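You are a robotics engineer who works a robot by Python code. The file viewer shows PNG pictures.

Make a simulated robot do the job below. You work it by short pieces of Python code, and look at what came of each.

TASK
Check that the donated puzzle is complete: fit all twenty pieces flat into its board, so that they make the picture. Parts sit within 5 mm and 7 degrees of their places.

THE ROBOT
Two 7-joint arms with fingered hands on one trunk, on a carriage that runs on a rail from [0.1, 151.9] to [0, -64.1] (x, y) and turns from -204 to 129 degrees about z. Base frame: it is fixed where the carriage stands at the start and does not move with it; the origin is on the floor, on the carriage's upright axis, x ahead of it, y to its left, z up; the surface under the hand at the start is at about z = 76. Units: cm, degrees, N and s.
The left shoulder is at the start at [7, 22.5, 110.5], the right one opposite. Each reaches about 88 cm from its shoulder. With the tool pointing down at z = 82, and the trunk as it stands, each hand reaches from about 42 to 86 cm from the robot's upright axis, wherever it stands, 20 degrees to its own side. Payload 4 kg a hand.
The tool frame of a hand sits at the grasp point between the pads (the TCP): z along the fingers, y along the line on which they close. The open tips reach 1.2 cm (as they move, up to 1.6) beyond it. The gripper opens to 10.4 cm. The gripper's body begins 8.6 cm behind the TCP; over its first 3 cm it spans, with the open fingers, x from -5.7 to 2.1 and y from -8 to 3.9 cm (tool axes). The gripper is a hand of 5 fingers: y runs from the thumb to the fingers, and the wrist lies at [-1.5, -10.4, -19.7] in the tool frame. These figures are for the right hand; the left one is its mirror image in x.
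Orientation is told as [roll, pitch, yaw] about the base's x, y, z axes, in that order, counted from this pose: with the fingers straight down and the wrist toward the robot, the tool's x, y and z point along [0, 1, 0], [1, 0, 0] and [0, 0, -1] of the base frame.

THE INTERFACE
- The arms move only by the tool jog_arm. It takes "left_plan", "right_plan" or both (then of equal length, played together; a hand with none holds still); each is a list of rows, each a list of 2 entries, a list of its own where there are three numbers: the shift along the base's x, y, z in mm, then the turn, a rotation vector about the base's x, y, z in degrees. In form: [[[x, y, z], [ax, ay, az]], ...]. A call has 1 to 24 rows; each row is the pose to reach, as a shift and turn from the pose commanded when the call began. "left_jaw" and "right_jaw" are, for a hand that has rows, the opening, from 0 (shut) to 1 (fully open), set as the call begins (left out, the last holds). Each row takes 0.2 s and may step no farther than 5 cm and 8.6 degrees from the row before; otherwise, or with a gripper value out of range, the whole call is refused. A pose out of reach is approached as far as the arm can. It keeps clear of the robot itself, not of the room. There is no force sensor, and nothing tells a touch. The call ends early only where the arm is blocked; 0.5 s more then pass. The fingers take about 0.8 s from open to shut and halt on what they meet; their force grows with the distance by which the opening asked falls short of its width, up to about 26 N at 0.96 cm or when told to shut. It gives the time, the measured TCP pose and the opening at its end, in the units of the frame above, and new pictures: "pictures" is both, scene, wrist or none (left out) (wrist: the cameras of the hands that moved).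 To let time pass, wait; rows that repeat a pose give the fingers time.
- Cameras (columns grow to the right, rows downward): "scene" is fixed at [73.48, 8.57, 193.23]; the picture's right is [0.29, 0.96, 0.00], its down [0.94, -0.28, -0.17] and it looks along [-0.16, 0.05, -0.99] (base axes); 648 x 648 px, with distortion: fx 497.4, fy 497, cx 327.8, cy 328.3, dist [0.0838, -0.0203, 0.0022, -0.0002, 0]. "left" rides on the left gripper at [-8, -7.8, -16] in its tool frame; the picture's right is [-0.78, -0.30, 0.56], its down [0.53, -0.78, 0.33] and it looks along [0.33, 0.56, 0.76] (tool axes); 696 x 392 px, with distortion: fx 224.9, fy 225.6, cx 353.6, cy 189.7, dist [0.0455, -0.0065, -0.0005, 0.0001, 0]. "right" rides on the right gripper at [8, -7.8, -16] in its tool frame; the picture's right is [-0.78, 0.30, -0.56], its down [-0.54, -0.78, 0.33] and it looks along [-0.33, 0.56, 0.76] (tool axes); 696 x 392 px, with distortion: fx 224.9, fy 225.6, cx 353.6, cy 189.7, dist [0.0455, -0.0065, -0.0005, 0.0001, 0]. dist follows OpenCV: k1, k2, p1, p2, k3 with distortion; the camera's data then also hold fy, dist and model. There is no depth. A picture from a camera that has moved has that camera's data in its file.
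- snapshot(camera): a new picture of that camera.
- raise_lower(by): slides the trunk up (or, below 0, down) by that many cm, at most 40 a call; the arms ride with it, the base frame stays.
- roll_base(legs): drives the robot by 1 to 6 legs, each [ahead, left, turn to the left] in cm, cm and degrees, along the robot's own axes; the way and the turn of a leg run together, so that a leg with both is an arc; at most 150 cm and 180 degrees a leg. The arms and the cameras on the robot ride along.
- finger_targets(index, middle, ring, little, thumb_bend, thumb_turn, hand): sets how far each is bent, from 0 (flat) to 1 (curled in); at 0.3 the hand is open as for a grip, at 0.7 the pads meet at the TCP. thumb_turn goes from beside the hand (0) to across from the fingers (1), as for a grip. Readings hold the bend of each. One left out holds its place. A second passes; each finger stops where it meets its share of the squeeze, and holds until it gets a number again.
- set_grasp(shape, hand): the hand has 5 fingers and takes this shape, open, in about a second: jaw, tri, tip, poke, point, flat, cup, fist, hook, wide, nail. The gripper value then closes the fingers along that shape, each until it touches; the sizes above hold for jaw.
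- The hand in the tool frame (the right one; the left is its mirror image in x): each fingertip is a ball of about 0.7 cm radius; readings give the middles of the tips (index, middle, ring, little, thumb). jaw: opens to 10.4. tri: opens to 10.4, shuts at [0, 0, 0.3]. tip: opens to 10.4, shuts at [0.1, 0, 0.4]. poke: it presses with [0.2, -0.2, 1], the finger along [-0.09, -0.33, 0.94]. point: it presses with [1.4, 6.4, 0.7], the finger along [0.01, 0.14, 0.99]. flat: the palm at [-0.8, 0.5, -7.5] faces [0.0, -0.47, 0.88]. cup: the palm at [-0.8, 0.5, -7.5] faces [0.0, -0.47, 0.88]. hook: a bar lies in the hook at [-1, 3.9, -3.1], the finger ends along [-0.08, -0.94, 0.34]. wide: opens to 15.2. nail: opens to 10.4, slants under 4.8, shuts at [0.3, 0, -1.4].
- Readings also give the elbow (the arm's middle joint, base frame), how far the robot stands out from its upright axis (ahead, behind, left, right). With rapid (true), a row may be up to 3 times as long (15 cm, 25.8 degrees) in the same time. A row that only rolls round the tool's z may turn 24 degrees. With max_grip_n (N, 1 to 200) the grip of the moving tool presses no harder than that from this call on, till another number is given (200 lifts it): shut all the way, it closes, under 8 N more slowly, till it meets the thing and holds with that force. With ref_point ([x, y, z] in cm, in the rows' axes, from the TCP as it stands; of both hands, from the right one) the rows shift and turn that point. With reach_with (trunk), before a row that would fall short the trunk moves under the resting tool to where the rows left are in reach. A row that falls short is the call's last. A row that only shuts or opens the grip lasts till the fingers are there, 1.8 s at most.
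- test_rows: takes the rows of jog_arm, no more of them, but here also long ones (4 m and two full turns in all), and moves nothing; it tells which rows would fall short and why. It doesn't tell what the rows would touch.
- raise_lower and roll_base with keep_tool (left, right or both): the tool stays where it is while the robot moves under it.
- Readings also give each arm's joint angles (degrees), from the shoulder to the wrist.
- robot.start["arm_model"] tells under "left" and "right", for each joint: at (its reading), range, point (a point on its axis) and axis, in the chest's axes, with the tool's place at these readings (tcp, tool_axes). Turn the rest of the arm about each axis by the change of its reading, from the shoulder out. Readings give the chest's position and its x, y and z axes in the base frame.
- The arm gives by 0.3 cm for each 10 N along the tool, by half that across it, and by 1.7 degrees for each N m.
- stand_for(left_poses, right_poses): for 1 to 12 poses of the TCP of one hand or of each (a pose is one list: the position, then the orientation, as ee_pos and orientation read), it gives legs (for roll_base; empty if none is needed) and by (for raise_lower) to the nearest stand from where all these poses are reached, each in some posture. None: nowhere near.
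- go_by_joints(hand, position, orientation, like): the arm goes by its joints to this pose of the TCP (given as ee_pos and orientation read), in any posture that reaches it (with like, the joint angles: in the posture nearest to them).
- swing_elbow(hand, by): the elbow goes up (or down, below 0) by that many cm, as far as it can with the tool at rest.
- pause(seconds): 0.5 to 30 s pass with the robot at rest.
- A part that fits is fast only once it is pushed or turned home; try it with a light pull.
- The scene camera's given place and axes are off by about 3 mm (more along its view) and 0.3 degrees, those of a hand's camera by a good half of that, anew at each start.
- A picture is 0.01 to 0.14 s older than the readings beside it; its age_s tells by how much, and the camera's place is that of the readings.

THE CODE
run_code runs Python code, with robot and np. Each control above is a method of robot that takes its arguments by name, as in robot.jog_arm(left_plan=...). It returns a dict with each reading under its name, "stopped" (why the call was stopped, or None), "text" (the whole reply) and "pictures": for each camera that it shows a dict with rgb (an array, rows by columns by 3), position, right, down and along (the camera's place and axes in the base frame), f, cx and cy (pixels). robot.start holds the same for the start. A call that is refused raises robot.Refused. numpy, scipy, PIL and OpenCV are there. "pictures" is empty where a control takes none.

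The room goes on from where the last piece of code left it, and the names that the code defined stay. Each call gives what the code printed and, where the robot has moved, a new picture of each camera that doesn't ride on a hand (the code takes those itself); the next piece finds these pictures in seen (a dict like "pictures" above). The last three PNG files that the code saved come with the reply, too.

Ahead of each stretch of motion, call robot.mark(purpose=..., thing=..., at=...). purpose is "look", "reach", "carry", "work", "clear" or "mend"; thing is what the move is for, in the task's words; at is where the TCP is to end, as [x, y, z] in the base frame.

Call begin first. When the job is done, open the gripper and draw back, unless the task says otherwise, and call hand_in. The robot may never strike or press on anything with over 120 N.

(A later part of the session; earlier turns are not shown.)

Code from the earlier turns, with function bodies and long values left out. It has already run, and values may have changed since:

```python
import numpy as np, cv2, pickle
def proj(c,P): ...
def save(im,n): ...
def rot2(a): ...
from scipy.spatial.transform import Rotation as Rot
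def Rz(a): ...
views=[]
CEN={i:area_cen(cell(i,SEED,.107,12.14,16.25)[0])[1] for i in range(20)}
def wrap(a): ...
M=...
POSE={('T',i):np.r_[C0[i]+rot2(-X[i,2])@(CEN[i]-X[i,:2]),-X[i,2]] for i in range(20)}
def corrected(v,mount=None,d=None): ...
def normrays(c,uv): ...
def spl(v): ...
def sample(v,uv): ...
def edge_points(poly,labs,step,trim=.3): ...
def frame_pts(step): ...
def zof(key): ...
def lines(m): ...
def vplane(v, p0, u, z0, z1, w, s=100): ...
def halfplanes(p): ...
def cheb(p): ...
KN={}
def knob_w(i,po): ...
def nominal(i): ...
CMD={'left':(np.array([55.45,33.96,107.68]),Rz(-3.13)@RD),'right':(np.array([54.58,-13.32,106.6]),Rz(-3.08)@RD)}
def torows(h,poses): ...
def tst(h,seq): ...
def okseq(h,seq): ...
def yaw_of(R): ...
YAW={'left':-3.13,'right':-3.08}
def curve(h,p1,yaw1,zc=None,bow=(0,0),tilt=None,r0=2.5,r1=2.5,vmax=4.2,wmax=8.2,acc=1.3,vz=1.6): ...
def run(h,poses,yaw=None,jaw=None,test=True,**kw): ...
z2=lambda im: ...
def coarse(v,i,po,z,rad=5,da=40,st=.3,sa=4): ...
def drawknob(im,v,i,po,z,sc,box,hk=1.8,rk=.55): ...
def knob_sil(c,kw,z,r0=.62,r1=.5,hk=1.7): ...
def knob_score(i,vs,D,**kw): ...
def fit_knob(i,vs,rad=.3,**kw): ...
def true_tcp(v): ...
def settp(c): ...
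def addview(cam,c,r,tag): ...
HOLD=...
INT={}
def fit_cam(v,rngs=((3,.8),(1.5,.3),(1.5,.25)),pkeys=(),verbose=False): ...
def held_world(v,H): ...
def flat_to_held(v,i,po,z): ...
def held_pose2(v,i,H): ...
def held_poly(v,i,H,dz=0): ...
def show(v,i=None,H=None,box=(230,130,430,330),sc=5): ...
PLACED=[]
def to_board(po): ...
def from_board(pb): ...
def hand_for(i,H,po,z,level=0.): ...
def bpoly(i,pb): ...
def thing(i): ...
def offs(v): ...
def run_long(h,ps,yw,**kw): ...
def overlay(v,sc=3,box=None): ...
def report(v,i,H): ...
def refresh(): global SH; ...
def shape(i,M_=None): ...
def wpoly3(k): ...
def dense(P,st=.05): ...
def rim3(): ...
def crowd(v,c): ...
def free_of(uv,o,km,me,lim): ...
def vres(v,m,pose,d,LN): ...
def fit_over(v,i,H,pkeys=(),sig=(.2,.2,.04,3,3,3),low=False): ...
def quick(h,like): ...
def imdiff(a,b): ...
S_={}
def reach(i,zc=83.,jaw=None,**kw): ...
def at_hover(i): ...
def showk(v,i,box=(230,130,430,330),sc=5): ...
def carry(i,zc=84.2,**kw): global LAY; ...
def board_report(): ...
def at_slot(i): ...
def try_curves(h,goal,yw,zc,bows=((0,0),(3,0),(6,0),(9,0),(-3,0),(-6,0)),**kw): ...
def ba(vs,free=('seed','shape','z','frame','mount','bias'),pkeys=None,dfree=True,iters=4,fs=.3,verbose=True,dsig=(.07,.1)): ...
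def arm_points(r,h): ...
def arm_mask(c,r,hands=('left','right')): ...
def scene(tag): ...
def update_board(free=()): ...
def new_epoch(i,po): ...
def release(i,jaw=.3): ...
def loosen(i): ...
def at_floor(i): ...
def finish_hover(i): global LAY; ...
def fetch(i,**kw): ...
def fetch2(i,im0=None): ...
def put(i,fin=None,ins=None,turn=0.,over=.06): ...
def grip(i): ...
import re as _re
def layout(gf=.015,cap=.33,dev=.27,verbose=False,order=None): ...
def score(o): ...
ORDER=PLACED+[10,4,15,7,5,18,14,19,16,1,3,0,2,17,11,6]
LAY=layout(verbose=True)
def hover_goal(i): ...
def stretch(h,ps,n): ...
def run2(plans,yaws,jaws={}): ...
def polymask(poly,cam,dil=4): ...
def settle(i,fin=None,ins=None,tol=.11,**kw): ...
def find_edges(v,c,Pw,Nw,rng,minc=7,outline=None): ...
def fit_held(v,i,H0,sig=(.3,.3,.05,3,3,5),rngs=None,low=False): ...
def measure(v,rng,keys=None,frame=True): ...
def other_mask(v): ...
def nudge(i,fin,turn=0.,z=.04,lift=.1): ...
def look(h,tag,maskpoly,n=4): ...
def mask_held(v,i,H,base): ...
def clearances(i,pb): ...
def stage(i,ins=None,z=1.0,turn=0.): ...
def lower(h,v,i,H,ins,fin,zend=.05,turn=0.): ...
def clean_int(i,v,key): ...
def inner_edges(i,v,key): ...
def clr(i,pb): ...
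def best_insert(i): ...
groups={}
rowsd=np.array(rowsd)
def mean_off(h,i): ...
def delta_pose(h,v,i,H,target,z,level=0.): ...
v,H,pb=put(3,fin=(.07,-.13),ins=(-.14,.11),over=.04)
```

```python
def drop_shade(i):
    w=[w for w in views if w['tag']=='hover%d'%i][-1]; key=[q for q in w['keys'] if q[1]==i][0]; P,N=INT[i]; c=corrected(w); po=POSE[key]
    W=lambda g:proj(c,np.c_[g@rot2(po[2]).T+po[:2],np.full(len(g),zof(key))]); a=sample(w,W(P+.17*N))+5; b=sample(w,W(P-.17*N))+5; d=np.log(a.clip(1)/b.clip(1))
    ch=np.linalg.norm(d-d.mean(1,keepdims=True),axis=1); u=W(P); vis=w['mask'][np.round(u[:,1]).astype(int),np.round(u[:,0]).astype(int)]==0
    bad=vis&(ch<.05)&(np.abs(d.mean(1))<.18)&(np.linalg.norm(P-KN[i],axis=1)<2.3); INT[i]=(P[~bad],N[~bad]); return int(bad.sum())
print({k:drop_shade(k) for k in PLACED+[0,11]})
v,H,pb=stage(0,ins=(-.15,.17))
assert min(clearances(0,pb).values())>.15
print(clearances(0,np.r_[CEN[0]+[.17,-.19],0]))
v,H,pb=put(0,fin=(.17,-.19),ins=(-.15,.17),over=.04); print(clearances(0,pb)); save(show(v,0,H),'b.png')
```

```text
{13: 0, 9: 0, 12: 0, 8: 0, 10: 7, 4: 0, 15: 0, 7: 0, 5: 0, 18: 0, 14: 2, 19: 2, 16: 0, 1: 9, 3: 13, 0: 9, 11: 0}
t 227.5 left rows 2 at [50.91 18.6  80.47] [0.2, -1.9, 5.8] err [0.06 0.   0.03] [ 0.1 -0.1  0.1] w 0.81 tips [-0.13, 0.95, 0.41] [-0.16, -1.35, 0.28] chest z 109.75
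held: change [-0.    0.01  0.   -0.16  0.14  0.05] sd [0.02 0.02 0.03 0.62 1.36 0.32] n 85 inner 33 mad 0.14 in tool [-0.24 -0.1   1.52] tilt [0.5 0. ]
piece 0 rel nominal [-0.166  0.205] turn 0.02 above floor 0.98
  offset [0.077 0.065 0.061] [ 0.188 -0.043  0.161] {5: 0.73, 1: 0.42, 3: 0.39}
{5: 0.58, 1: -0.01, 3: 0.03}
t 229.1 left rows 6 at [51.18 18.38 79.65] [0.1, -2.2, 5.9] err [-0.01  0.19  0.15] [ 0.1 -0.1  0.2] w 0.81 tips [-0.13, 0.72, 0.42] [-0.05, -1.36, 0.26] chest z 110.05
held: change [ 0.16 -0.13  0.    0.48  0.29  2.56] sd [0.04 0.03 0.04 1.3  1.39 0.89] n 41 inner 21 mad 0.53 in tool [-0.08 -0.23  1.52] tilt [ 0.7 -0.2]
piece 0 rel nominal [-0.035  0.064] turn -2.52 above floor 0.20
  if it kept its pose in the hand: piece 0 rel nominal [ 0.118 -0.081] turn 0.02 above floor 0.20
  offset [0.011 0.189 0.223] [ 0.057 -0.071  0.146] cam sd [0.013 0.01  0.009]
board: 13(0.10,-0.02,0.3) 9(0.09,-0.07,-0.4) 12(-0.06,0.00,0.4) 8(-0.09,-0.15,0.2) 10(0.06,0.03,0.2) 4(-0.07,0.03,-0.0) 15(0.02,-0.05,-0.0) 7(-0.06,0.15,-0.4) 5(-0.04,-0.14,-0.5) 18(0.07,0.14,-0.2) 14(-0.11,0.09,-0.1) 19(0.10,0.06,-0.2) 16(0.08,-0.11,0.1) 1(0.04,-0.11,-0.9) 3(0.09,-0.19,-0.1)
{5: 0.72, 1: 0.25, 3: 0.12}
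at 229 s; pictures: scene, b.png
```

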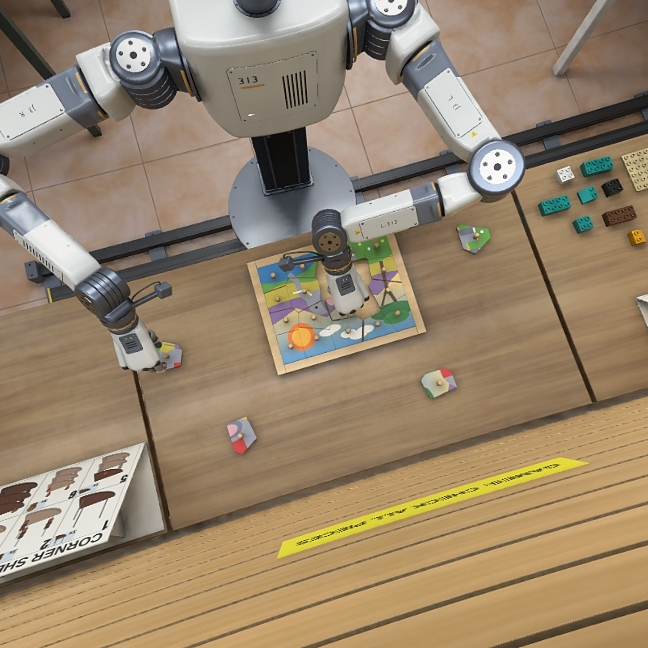

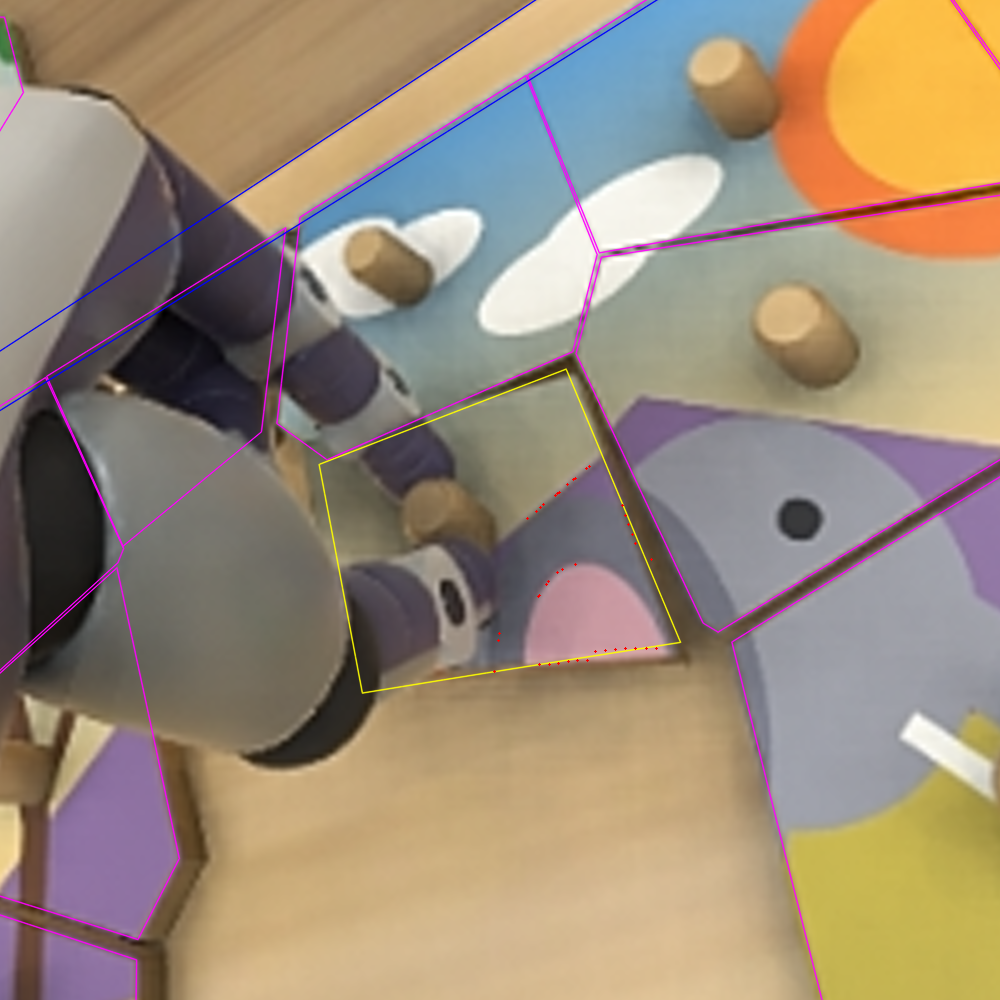

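```python
import inspect
v=S_['v']; H_old=S_['H']
v['mask']=polymask(HOLD,'left',3)
r=fit_held(v,0,H_old,sig=(.2,.2,.04,2,2,5))
H=r[0] if isinstance(r[0],tuple) else r
pb=report(v,0,H); print(clearances(0,pb))
save(np.hstack([show(v,box=(230,130,430,330),sc=4),show(v,0,H,sc=4)]),'a.png')
```

```text
held: change [ 0.02  0.1  -0.   -0.22  2.44  3.67] sd [0.02 0.02 0.04 0.69 1.3  0.32] n 82 inner 32 mad 0.19 in tool [-0.06 -0.14  1.52] tilt [ 0.6 -2.9]
piece 0 rel nominal [0.048 0.086] turn -6.09 above floor 0.21
{5: 0.92, 1: 0.15, 3: -0.16}
at 229 s; pictures: a.png
```

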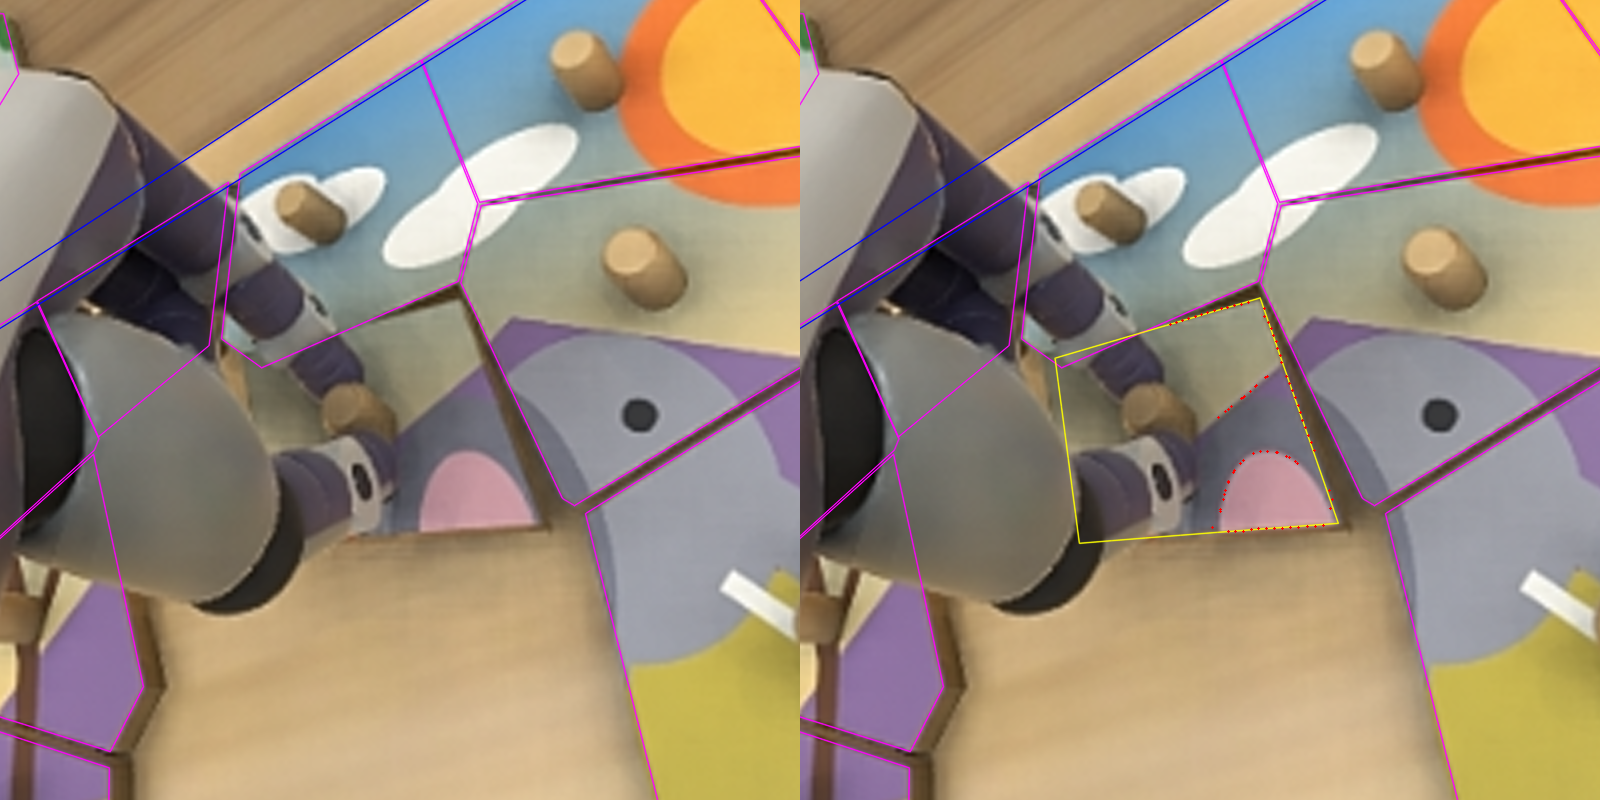

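```python
print(M['z'])
r=fit_held(v,0,H,sig=(.3,.3,.1,5,5,5)); H2=r; pb=report(v,0,H2); print(clearances(0,pb))
from PIL import Image
import cv2
box=(280,185,380,285)
raw=v['rgb'] if 'rgb' in v else None
print(v.keys())
im=show(v,box=(325,180,435,290),sc=8)
c=scene('chk0')
uv=proj(corrected(c),np.array([[48,18,78.]]))[0]; print(uv)
x0,y0=int(uv[0])-100,int(uv[1])-80
crop=np.clip(c['rgb'][y0:y0+160,x0:x0+200],0,255).astype(np.uint8)
save(cv2.resize(crop,None,fx=6,fy=6,interpolation=cv2.INTER_CUBIC),'b.png')
crop=np.clip(v['rgb'][170:280,300:430],0,255).astype(np.uint8)
save(cv2.resize(crop,None,fx=10,fy=10,interpolation=cv2.INTER_CUBIC),'a.png')
```

```text
[77.    77.764 78.001]
held: change [ 0.02  0.01 -0.03 -0.86  2.6  -0.18] sd [0.03 0.04 0.07 0.96 1.64 0.36] n 82 inner 32 mad 0.15 in tool [-0.04 -0.13  1.49] tilt [ 0.  -5.5]
piece 0 rel nominal [0.056 0.113] turn -5.78 above floor 0.24
{5: 0.93, 1: 0.18, 3: -0.15}
dict_keys(['position', 'right', 'down', 'along', 'f', 'cx', 'cy', 'fy', 'dist', 'model', 'age_s', 'rgb', 'f32', 'cam', 'tag', 'reading', 'tR', 'tp', 'cmd', 'keys', 'mask', 'omask', 'om', 'spl', 'meas', 'd', 'heldpts'])
[335.449 295.913]
at 229 s; pictures: b.png, a.png
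```

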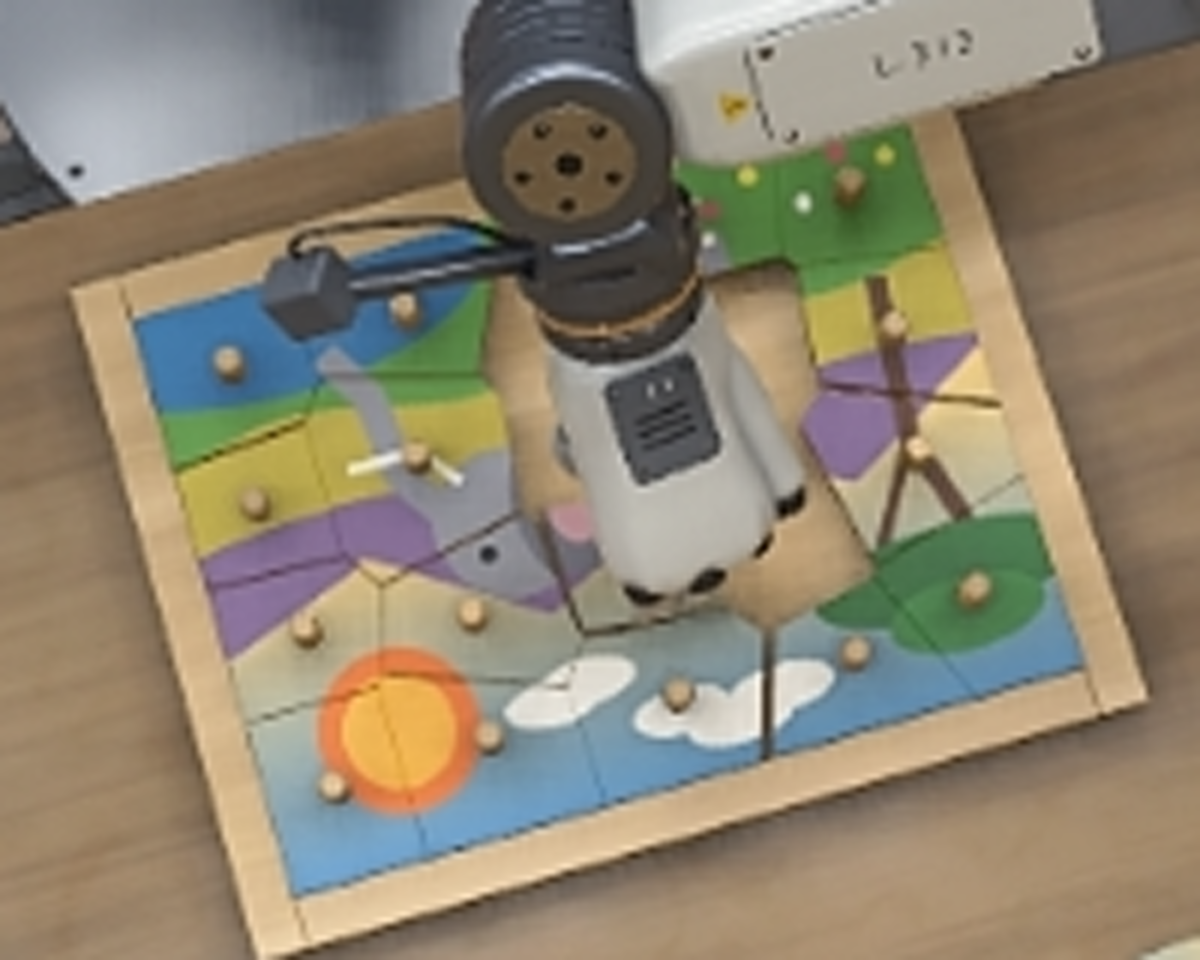

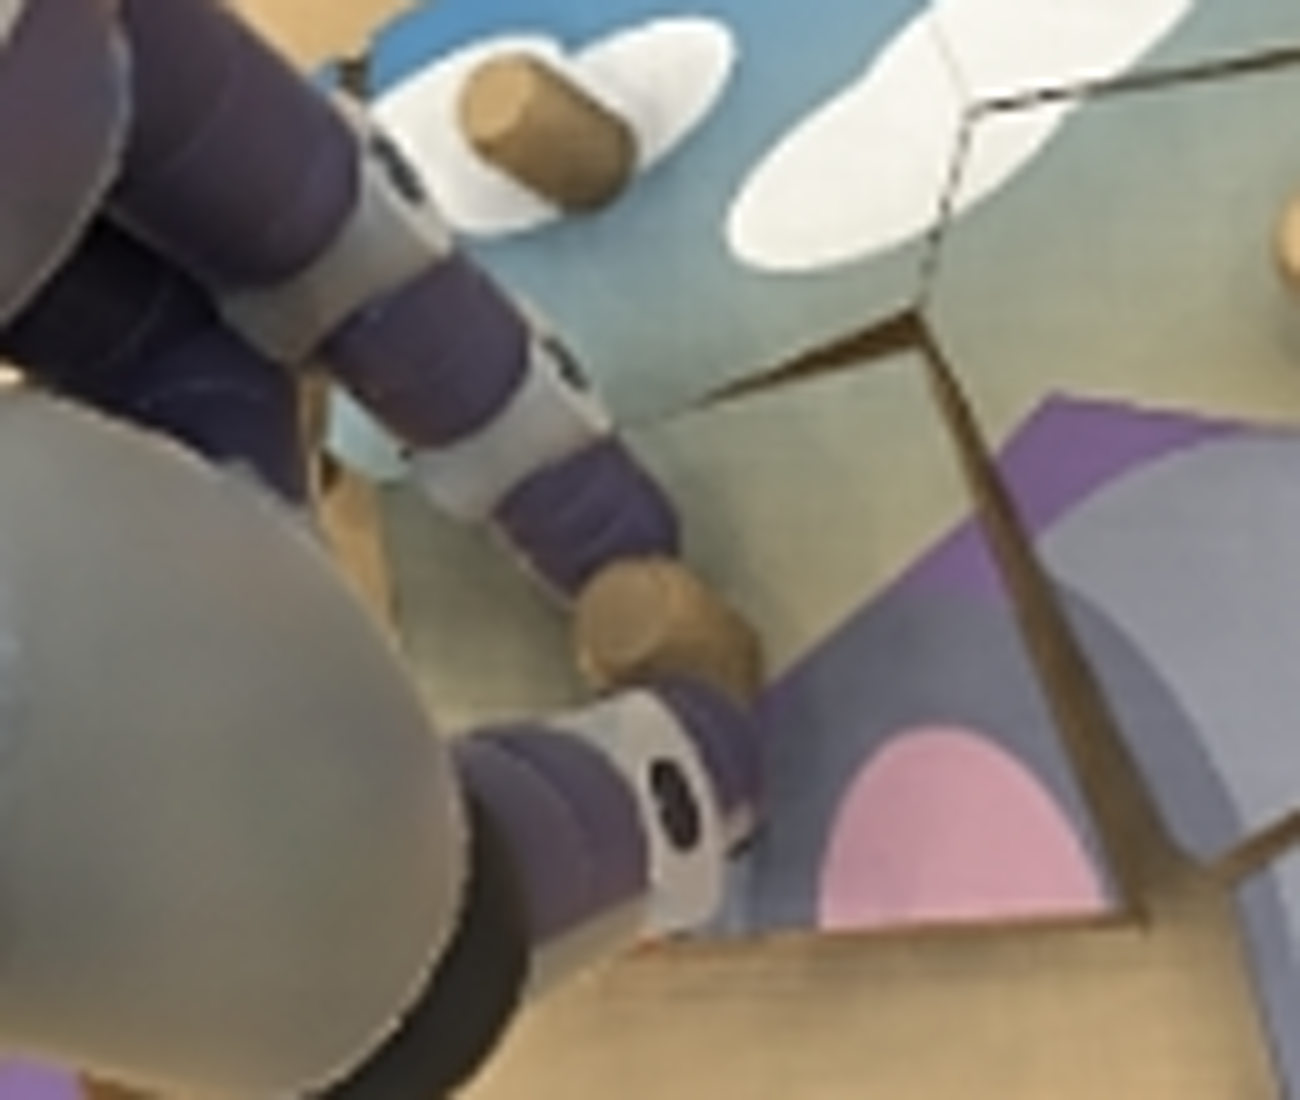

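```python
print(LAY[0]); S_['H']=H2
robot.mark(purpose='mend',thing=thing(0),at=CMD['left'][0].round(1).tolist())
h='left'; ins=np.array([-.25,.15])
p,R,da=delta_pose(h,S_['v'],0,H2,np.r_[CEN[0]+ins,0],M['z'][2]+.9,.4)
print(p-CMD[h][0],da)
ps=stretch(h,[(p,R)],2); 
run(h,ps,YAW[h]+da)
v=look(h,'stage0b',HOLD); H,sd=fit_over(v,0,H2,sig=(.2,.2,.05,4,4,4)); pb=report(v,0,H); print('  offset',*offs(v),clearances(0,pb)); S_['v']=v; S_['H']=H
save(np.hstack([show(v,box=(230,130,430,330),sc=4),show(v,0,H,sc=4)]),'a.png')
```

```text
(array([ 0.116, -0.144]), array([-0.13 ,  0.144]), np.float64(0.33))
[-0.384  0.187  0.763] 5.795417172147003
t 230.0 left rows 2 at [50.81 18.4  80.36] [-2.0, -2.2, 11.5] err [0.   0.02 0.09] [ 0.2 -0.3 -0.1] w 0.67 tips [-0.05, 0.89, 0.35] [-0.05, -1.33, 0.28] chest z 109.96
held: change [-0.06  0.03  0.01  1.9  -0.48 -0.54] sd [0.02 0.03 0.05 0.8  1.68 0.34] n 85 inner 32 mad 0.22 in tool [-0.09 -0.09  1.5 ] tilt [ 2.  -2.6]
piece 0 rel nominal [-0.171  0.144] turn 0.14 above floor 0.82
  offset [0.093 0.131 0.053] [ 0.22  -0.19  -0.126] {5: 0.66, 1: 0.34, 3: 0.39}
at 230 s; pictures: scene, a.png
```

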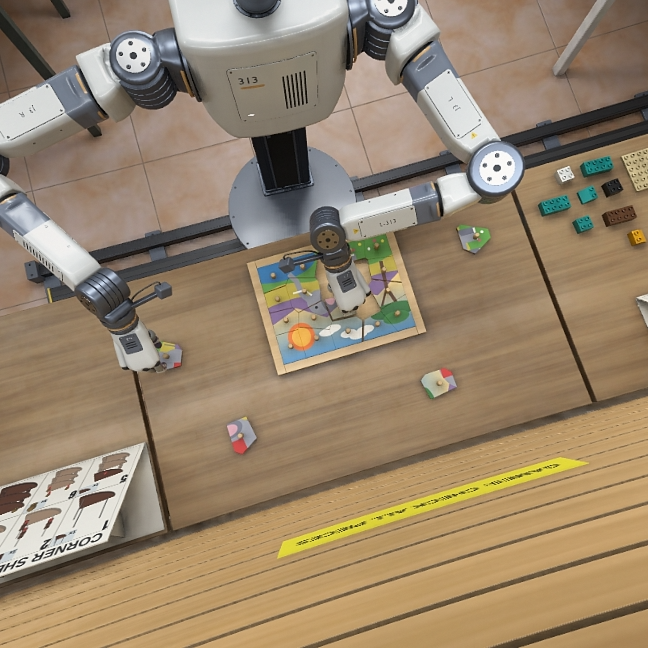

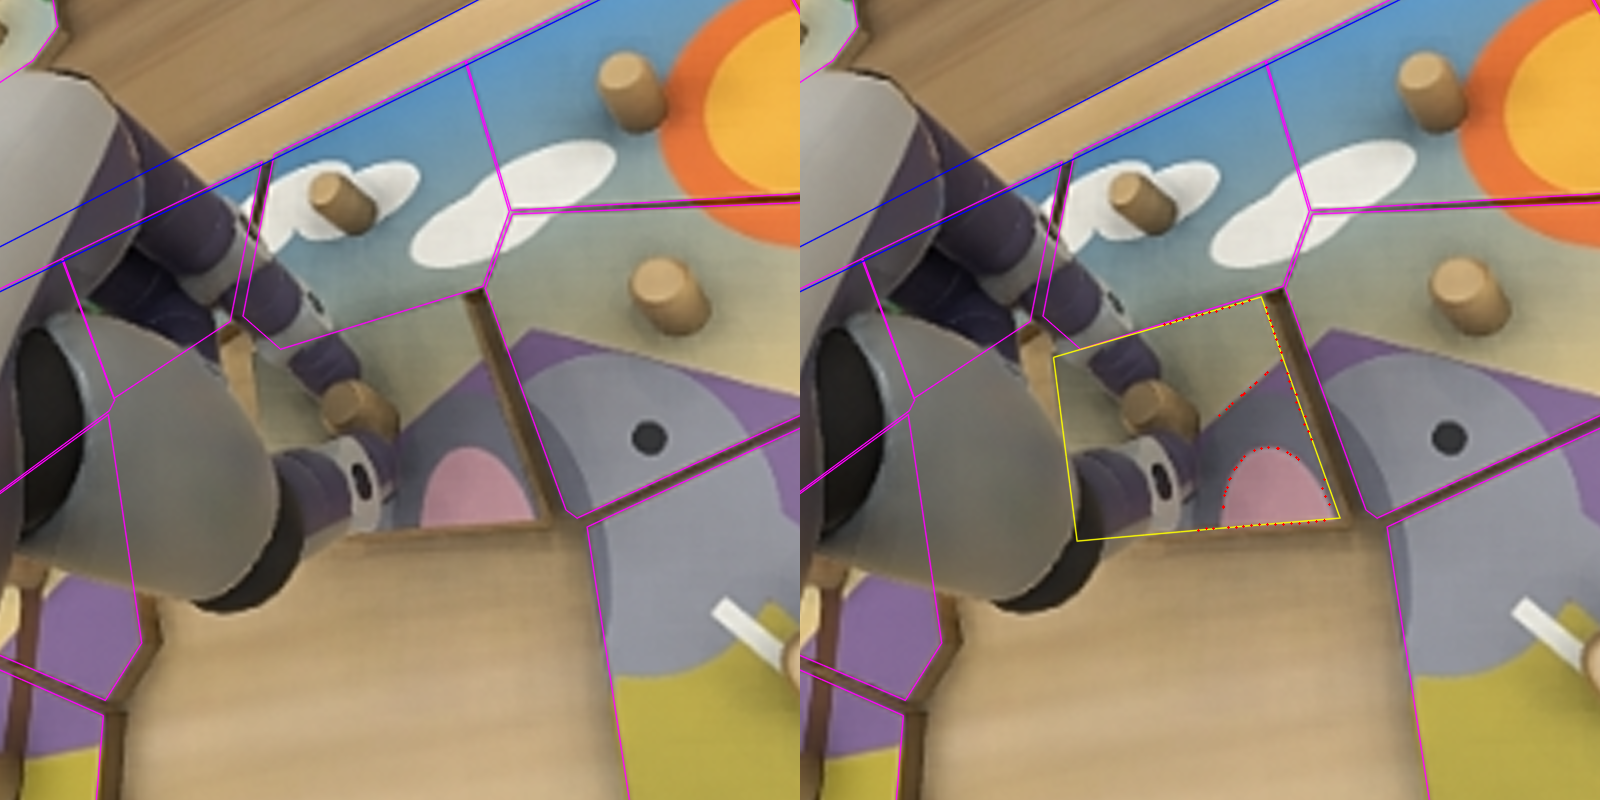

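```python
print(clearances(0,np.r_[CEN[0]+[.15,-.16],0]))
v,H,pb=put(0,fin=(.13,-.15),ins=(-.17,.14),over=.03); print(clearances(0,pb))
save(np.hstack([show(v,box=(230,130,430,330),sc=4),show(v,0,H,sc=4)]),'a.png')
```

```text
{5: 0.57, 1: 0.01, 3: 0.06}
t 231.4 left rows 6 at [51.23 18.28 79.6 ] [-4.4, -3.1, 11.3] err [0.11 0.14 0.16] [-0.1 -0.2 -0. ] w 0.73 tips [-0.05, 0.89, 0.35] [-0.05, -1.38, 0.25] chest z 110.26
held: change [ 0.02 -0.03 -0.01 -0.45  0.13  1.47] sd [0.04 0.03 0.04 1.07 1.31 0.64] n 47 inner 32 mad 0.14 in tool [-0.07 -0.12  1.49] tilt [ 0.2 -0.8]
piece 0 rel nominal [ 0.155 -0.211] turn -1.61 above floor 0.12
  if it kept its pose in the hand: piece 0 rel nominal [ 0.191 -0.223] turn -0.19 above floor 0.11
  offset [0.115 0.06  0.166] [-0.083 -0.052 -0.108] cam sd [0.012 0.011 0.01 ]
board: 13(0.10,-0.02,0.3) 9(0.09,-0.06,-0.4) 12(-0.07,0.00,0.4) 8(-0.10,-0.17,0.1) 10(0.06,0.03,0.2) 4(-0.07,0.03,-0.0) 15(0.01,-0.06,-0.0) 7(-0.06,0.15,-0.4) 5(-0.04,-0.14,-0.5) 18(0.07,0.14,-0.2) 14(-0.11,0.08,-0.1) 19(0.10,0.05,-0.2) 16(0.07,-0.11,0.1) 1(0.05,-0.11,-0.9) 3(0.09,-0.18,-0.2)
{5: 0.5, 1: -0.01, 3: -0.03}
at 231 s; pictures: scene, a.png
```

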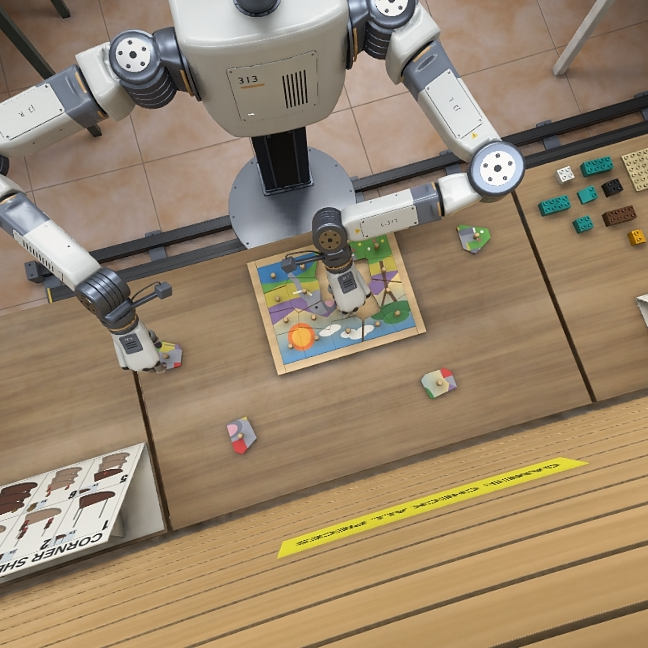

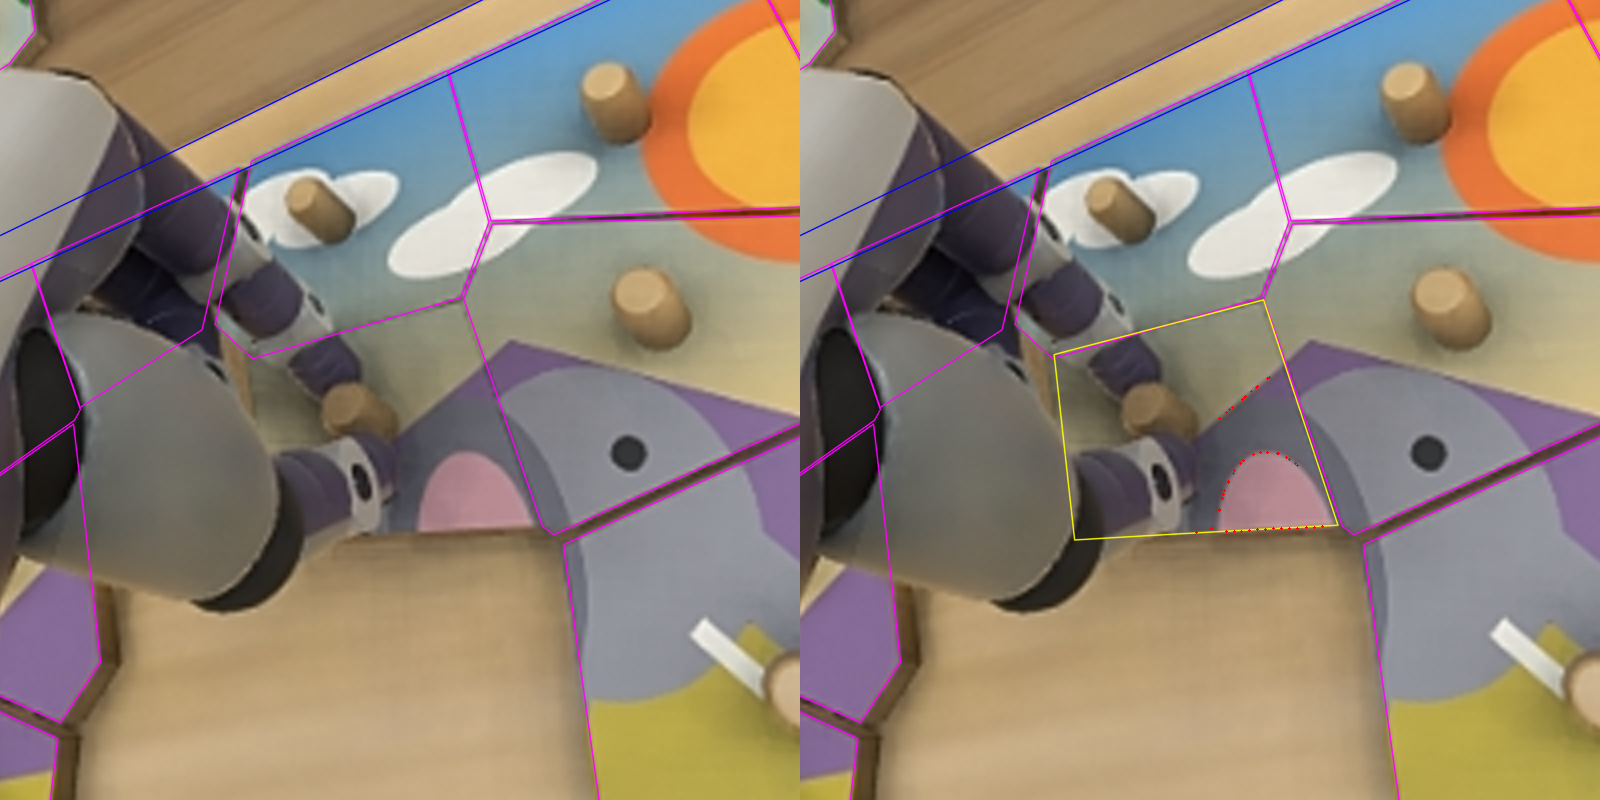

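```python
v=release(0)
save(show(v,box=(230,130,430,330),sc=5),'b.png')
print(PLACED, ORDER)
LAY=layout(cap=.33,verbose=True)
```

```text
t 232.9 left rows 1 at [51.24 18.25 79.59] [-4.4, -3.1, 11.3] err [0.12 0.11 0.15] [-0.1 -0.2 -0. ] w 3.08 tips [-0.08, 2.35, 0.4] [0.03, -2.4, 0.26] chest z 110.26
board: 13(0.10,-0.02,0.3) 9(0.09,-0.06,-0.4) 12(-0.07,-0.00,0.3) 8(-0.10,-0.18,0.1) 10(0.06,0.03,0.2) 4(-0.07,0.03,-0.0) 15(0.01,-0.06,-0.1) 7(-0.06,0.15,-0.4) 5(-0.04,-0.14,-0.5) 18(0.07,0.14,-0.2) 14(-0.11,0.08,-0.1) 19(0.10,0.05,-0.2) 16(0.07,-0.11,0.1) 1(0.05,-0.11,-0.8) 3(0.09,-0.19,-0.2) 0(0.11,-0.18,-0.7)
[13, 9, 12, 8, 10, 4, 15, 7, 5, 18, 14, 19, 16, 1, 3, 0] [13, 9, 12, 8, 10, 4, 15, 7, 5, 18, 14, 19, 16, 1, 3, 0, 2, 17, 11, 6]
2 final [0.17 0.05] insert [ 0.01 -0.07] room 0.19
17 final [-0.06 -0.12] insert [0.15 0.12] room 0.23
11 final [-0.04  0.15] insert [ 0.06 -0.08] room 0.21
6 final [-0. -0.] insert [0.02 0.08] room 0.18
at 233 s; pictures: scene, b.png
```

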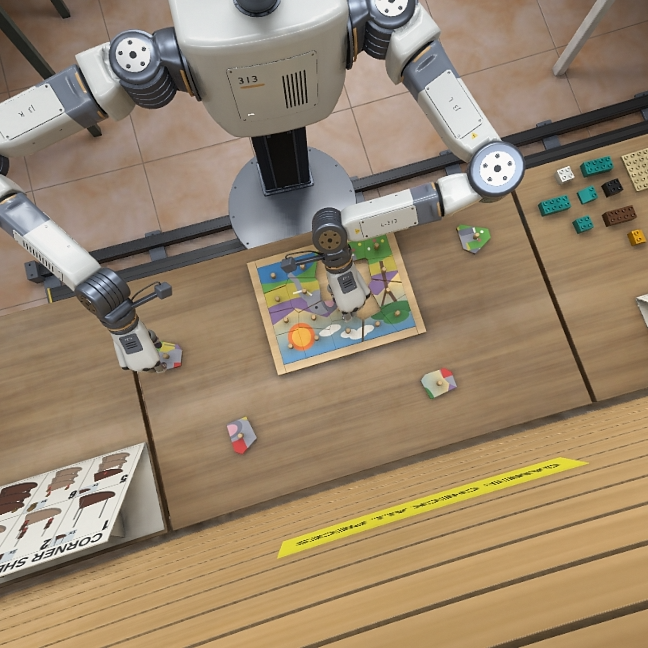

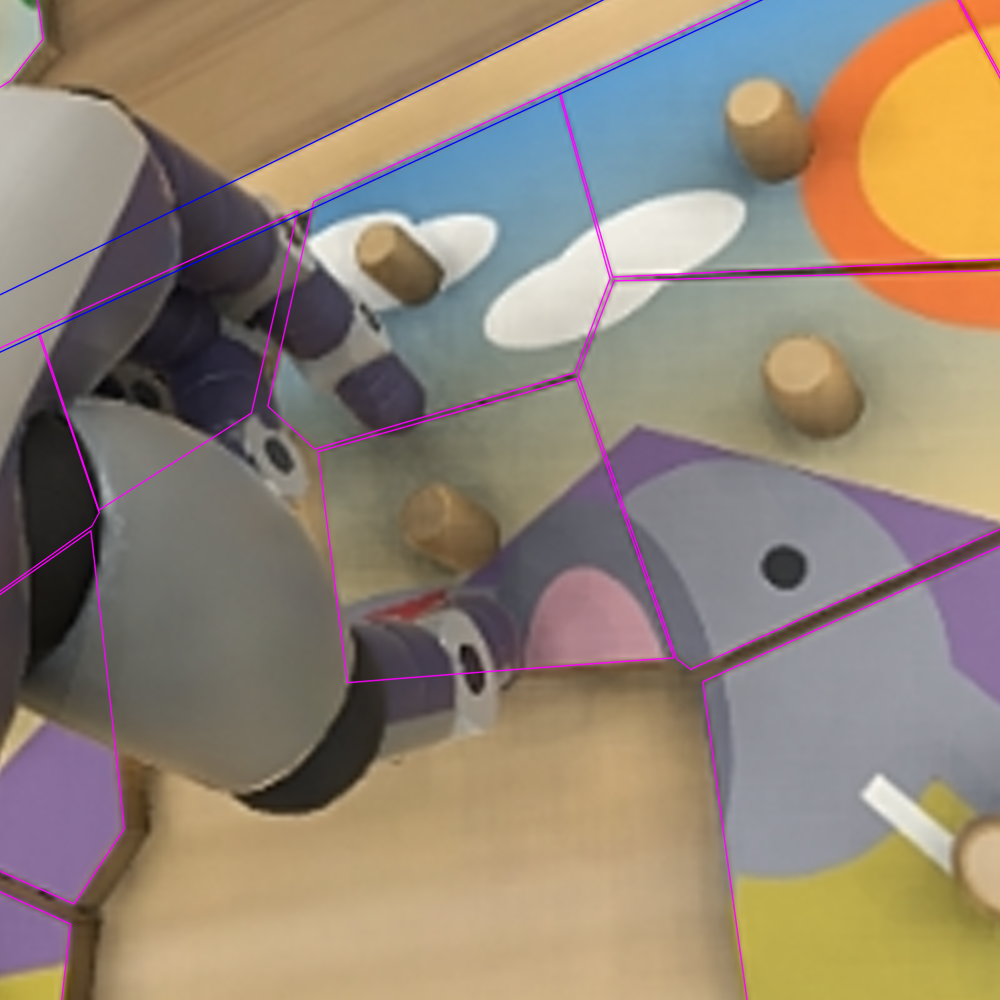

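```python
print(thing(2))
fetch(2)
```

```text
puzzle piece (elephant's back)
t 236.0 left rows 13 at [74.22 35.03 81.65] [-0.2, 0.1, -50.1] err [ 0.05  0.25 -0.02] [-0.1  0.2 -0.1] w 3.08 tips [-0.08, 2.35, 0.4] [0.03, -2.4, 0.26] chest z 110.34
match 0.105 shift 0.00 turn 0
pose refined by [-0.01  -0.019 -0.279] offset [0.034 0.181 0.058] [ 0.044  0.159 -0.198]
knob [-0.05  0.12] inner pts 81
board: 13(0.10,-0.02,0.3) 9(0.09,-0.06,-0.4) 12(-0.06,-0.01,0.3) 8(-0.09,-0.16,0.1) 10(0.07,0.04,0.1) 4(-0.07,0.03,-0.0) 15(0.02,-0.06,-0.1) 7(-0.06,0.14,-0.4) 5(-0.03,-0.14,-0.5) 18(0.08,0.14,-0.2) 14(-0.11,0.08,-0.1) 19(0.10,0.05,-0.1) 16(0.07,-0.12,0.1) 1(0.05,-0.11,-0.8) 3(0.09,-0.19,-0.2) 0(0.11,-0.19,-0.7)
t 237.2 left rows 4 at [74.3  34.77 78.34] [-0.1, 0.1, -50.1] err [-0.03  0.09 -0.11] [ 0.   0.1 -0.1] w 3.08 tips [-0.08, 2.35, 0.4] [0.03, -2.4, 0.26] chest z 110.34
knob in tool [-0.05 -0.18  1.38]
t 238.5 left rows 1 at [74.31 34.79 78.35] [-0.1, 0.1, -50.1] err [-0.02  0.11 -0.1 ] [ 0.   0.1 -0.1] w 0.74 tips [-0.06, 0.96, 0.37] [-0.01, -1.38, 0.39] chest z 110.34
held: change [-0.03  0.07 -0.01 -0.85 -0.42  4.53] sd [0.02 0.01 0.02 0.58 0.75 0.31] n 92 inner 27 mad 0.13 in tool [-0.08 -0.08  1.37] tilt [-0.2  1. ]
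plan (array([0.179, 0.048]), array([ 0.012, -0.074]), np.float64(0.20399012593615612)) least room later 0.19
t 242.9 left rows 20 at [51.25 24.16 80.86] [0.2, 0.2, 45.8] err [-0.07  0.06  0.21] [-0.   0.3 -0.2] w 0.55 tips [-0.06, 0.96, 0.37] [-0.11, -1.14, 0.33] chest z 109.99
held: change [-0.   -0.04  0.02  2.25  2.02 -4.46] sd [0.02 0.02 0.03 0.62 0.87 0.32] n 89 inner 28 mad 0.22 in tool [-0.08 -0.12  1.39] tilt [ 2.5 -0.2]
cam sd [0.005 0.004 0.006 0.048 0.042 0.016] offset [0.087 0.08  0.162] [ 0.101  0.337 -0.187]
piece 2 rel nominal [ 0.014 -0.139] turn 4.27 above floor 1.42
board: 13(0.10,-0.02,0.4) 9(0.09,-0.06,-0.4) 12(-0.06,-0.01,0.3) 8(-0.09,-0.16,0.1) 10(0.06,0.04,0.1) 4(-0.05,0.05,0.1) 15(0.02,-0.06,-0.1) 7(-0.06,0.14,-0.1) 5(-0.03,-0.15,-0.5) 18(0.07,0.14,-0.2) 14(-0.11,0.08,-0.1) 19(0.10,0.05,-0.1) 16(0.07,-0.12,0.1) 1(0.05,-0.12,-0.7) 3(0.09,-0.20,-0.2) 0(0.10,-0.19,-0.6)
held: change [ 0.01  0.    0.01  0.08  0.31 -0.21] sd [0.02 0.01 0.03 0.53 0.78 0.3 ] n 91 inner 28 mad 0.22 in tool [-0.08 -0.12  1.4 ] tilt [ 2.7 -0.4]
piece 2 rel nominal [ 0.009 -0.136] turn 4.48 above floor 1.41
plan: final [0.17 0.06] insert [ 0.01 -0.07] room 0.20 | later {2: 0.2, 17: 0.23, 11: 0.22, 6: 0.18}
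at 243 s; pictures: scene, a.png
```

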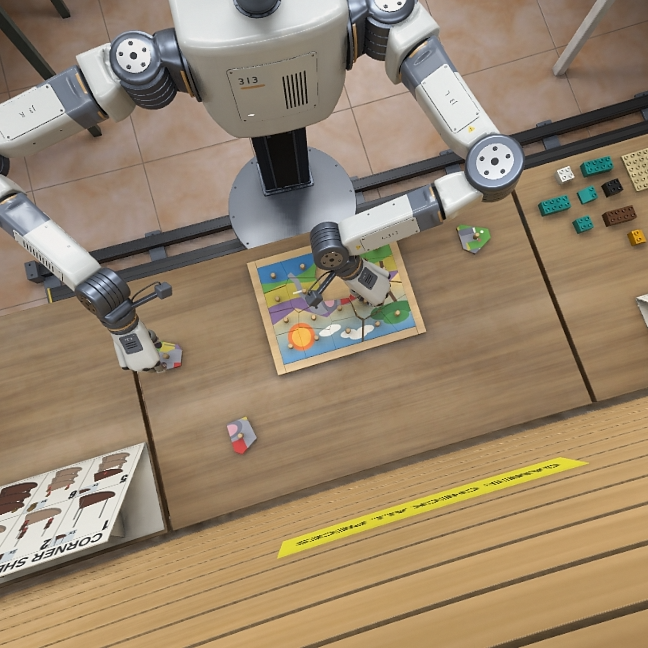

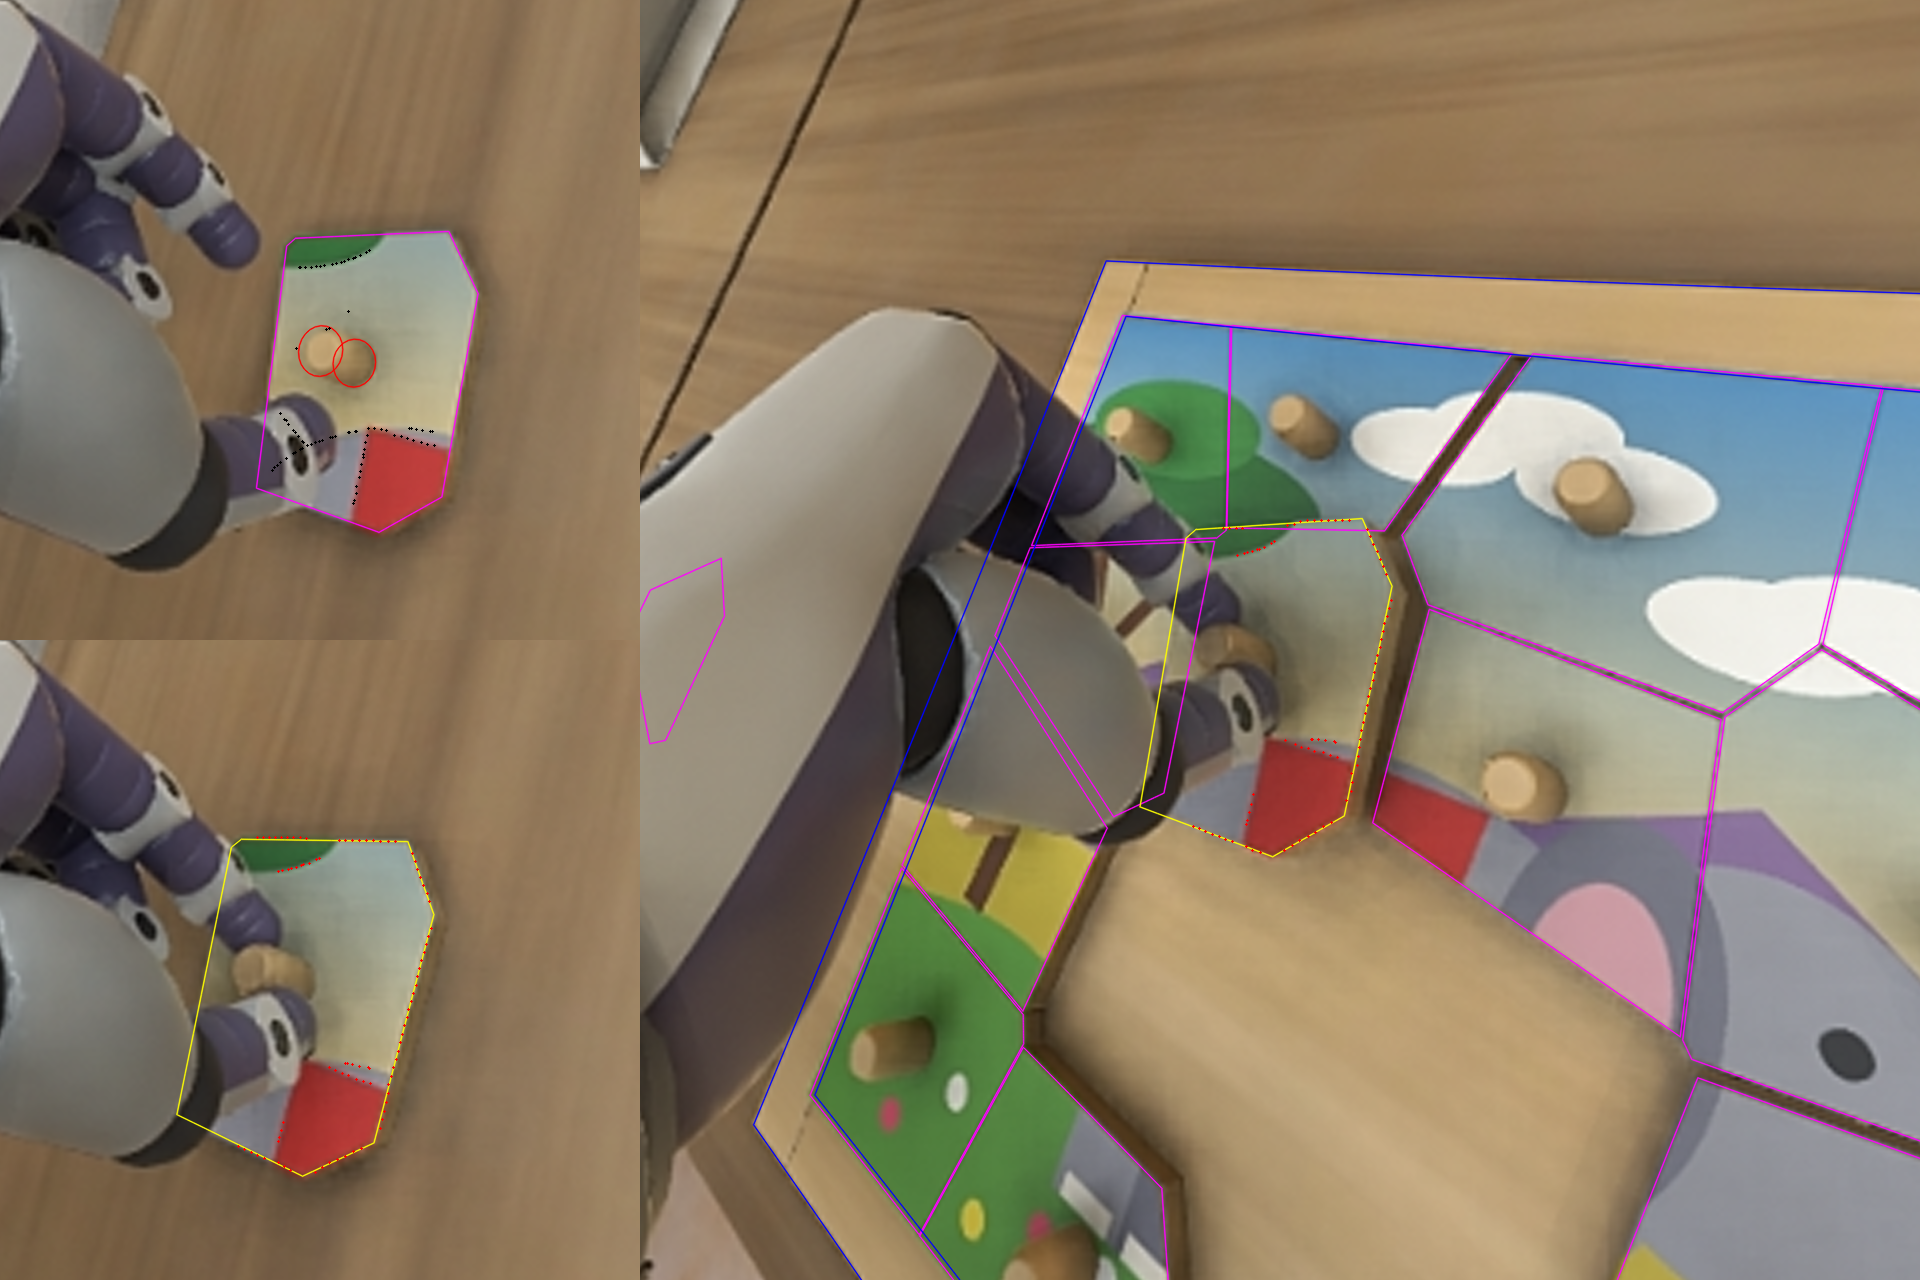

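```python
ins,tn=best_insert(2)
v,H,pb=stage(2,ins=ins,turn=tn)
save(show(v,2,H,sc=5),'a.png')
```

```text
best insert [-0.05 -0.08] turn -0.11 {10: 0.28, 18: 0.28, 19: 0.23, 3: 0.3, 0: 0.23}
t 243.9 left rows 2 at [51.39 24.19 80.28] [-1.9, -1.0, 41.6] err [0.15 0.03 0.04] [-0.4 -0.1  0.2] w 0.55 tips [-0.06, 0.96, 0.37] [-0.11, -1.14, 0.33] chest z 109.86
held: change [ 0.01  0.    0.01 -0.09  0.63 -0.12] sd [0.02 0.01 0.03 0.56 0.84 0.31] n 90 inner 28 mad 0.22 in tool [-0.07 -0.12  1.41] tilt [ 0.9 -0.4]
piece 2 rel nominal [ 0.012 -0.155] turn 0.41 above floor 0.93
  offset [0.135 0.004 0.104] [-0.202  0.062  0.203] {10: 0.3, 18: 0.22, 19: 0.28, 3: 0.21, 0: 0.13}
at 244 s; pictures: scene, a.png
```

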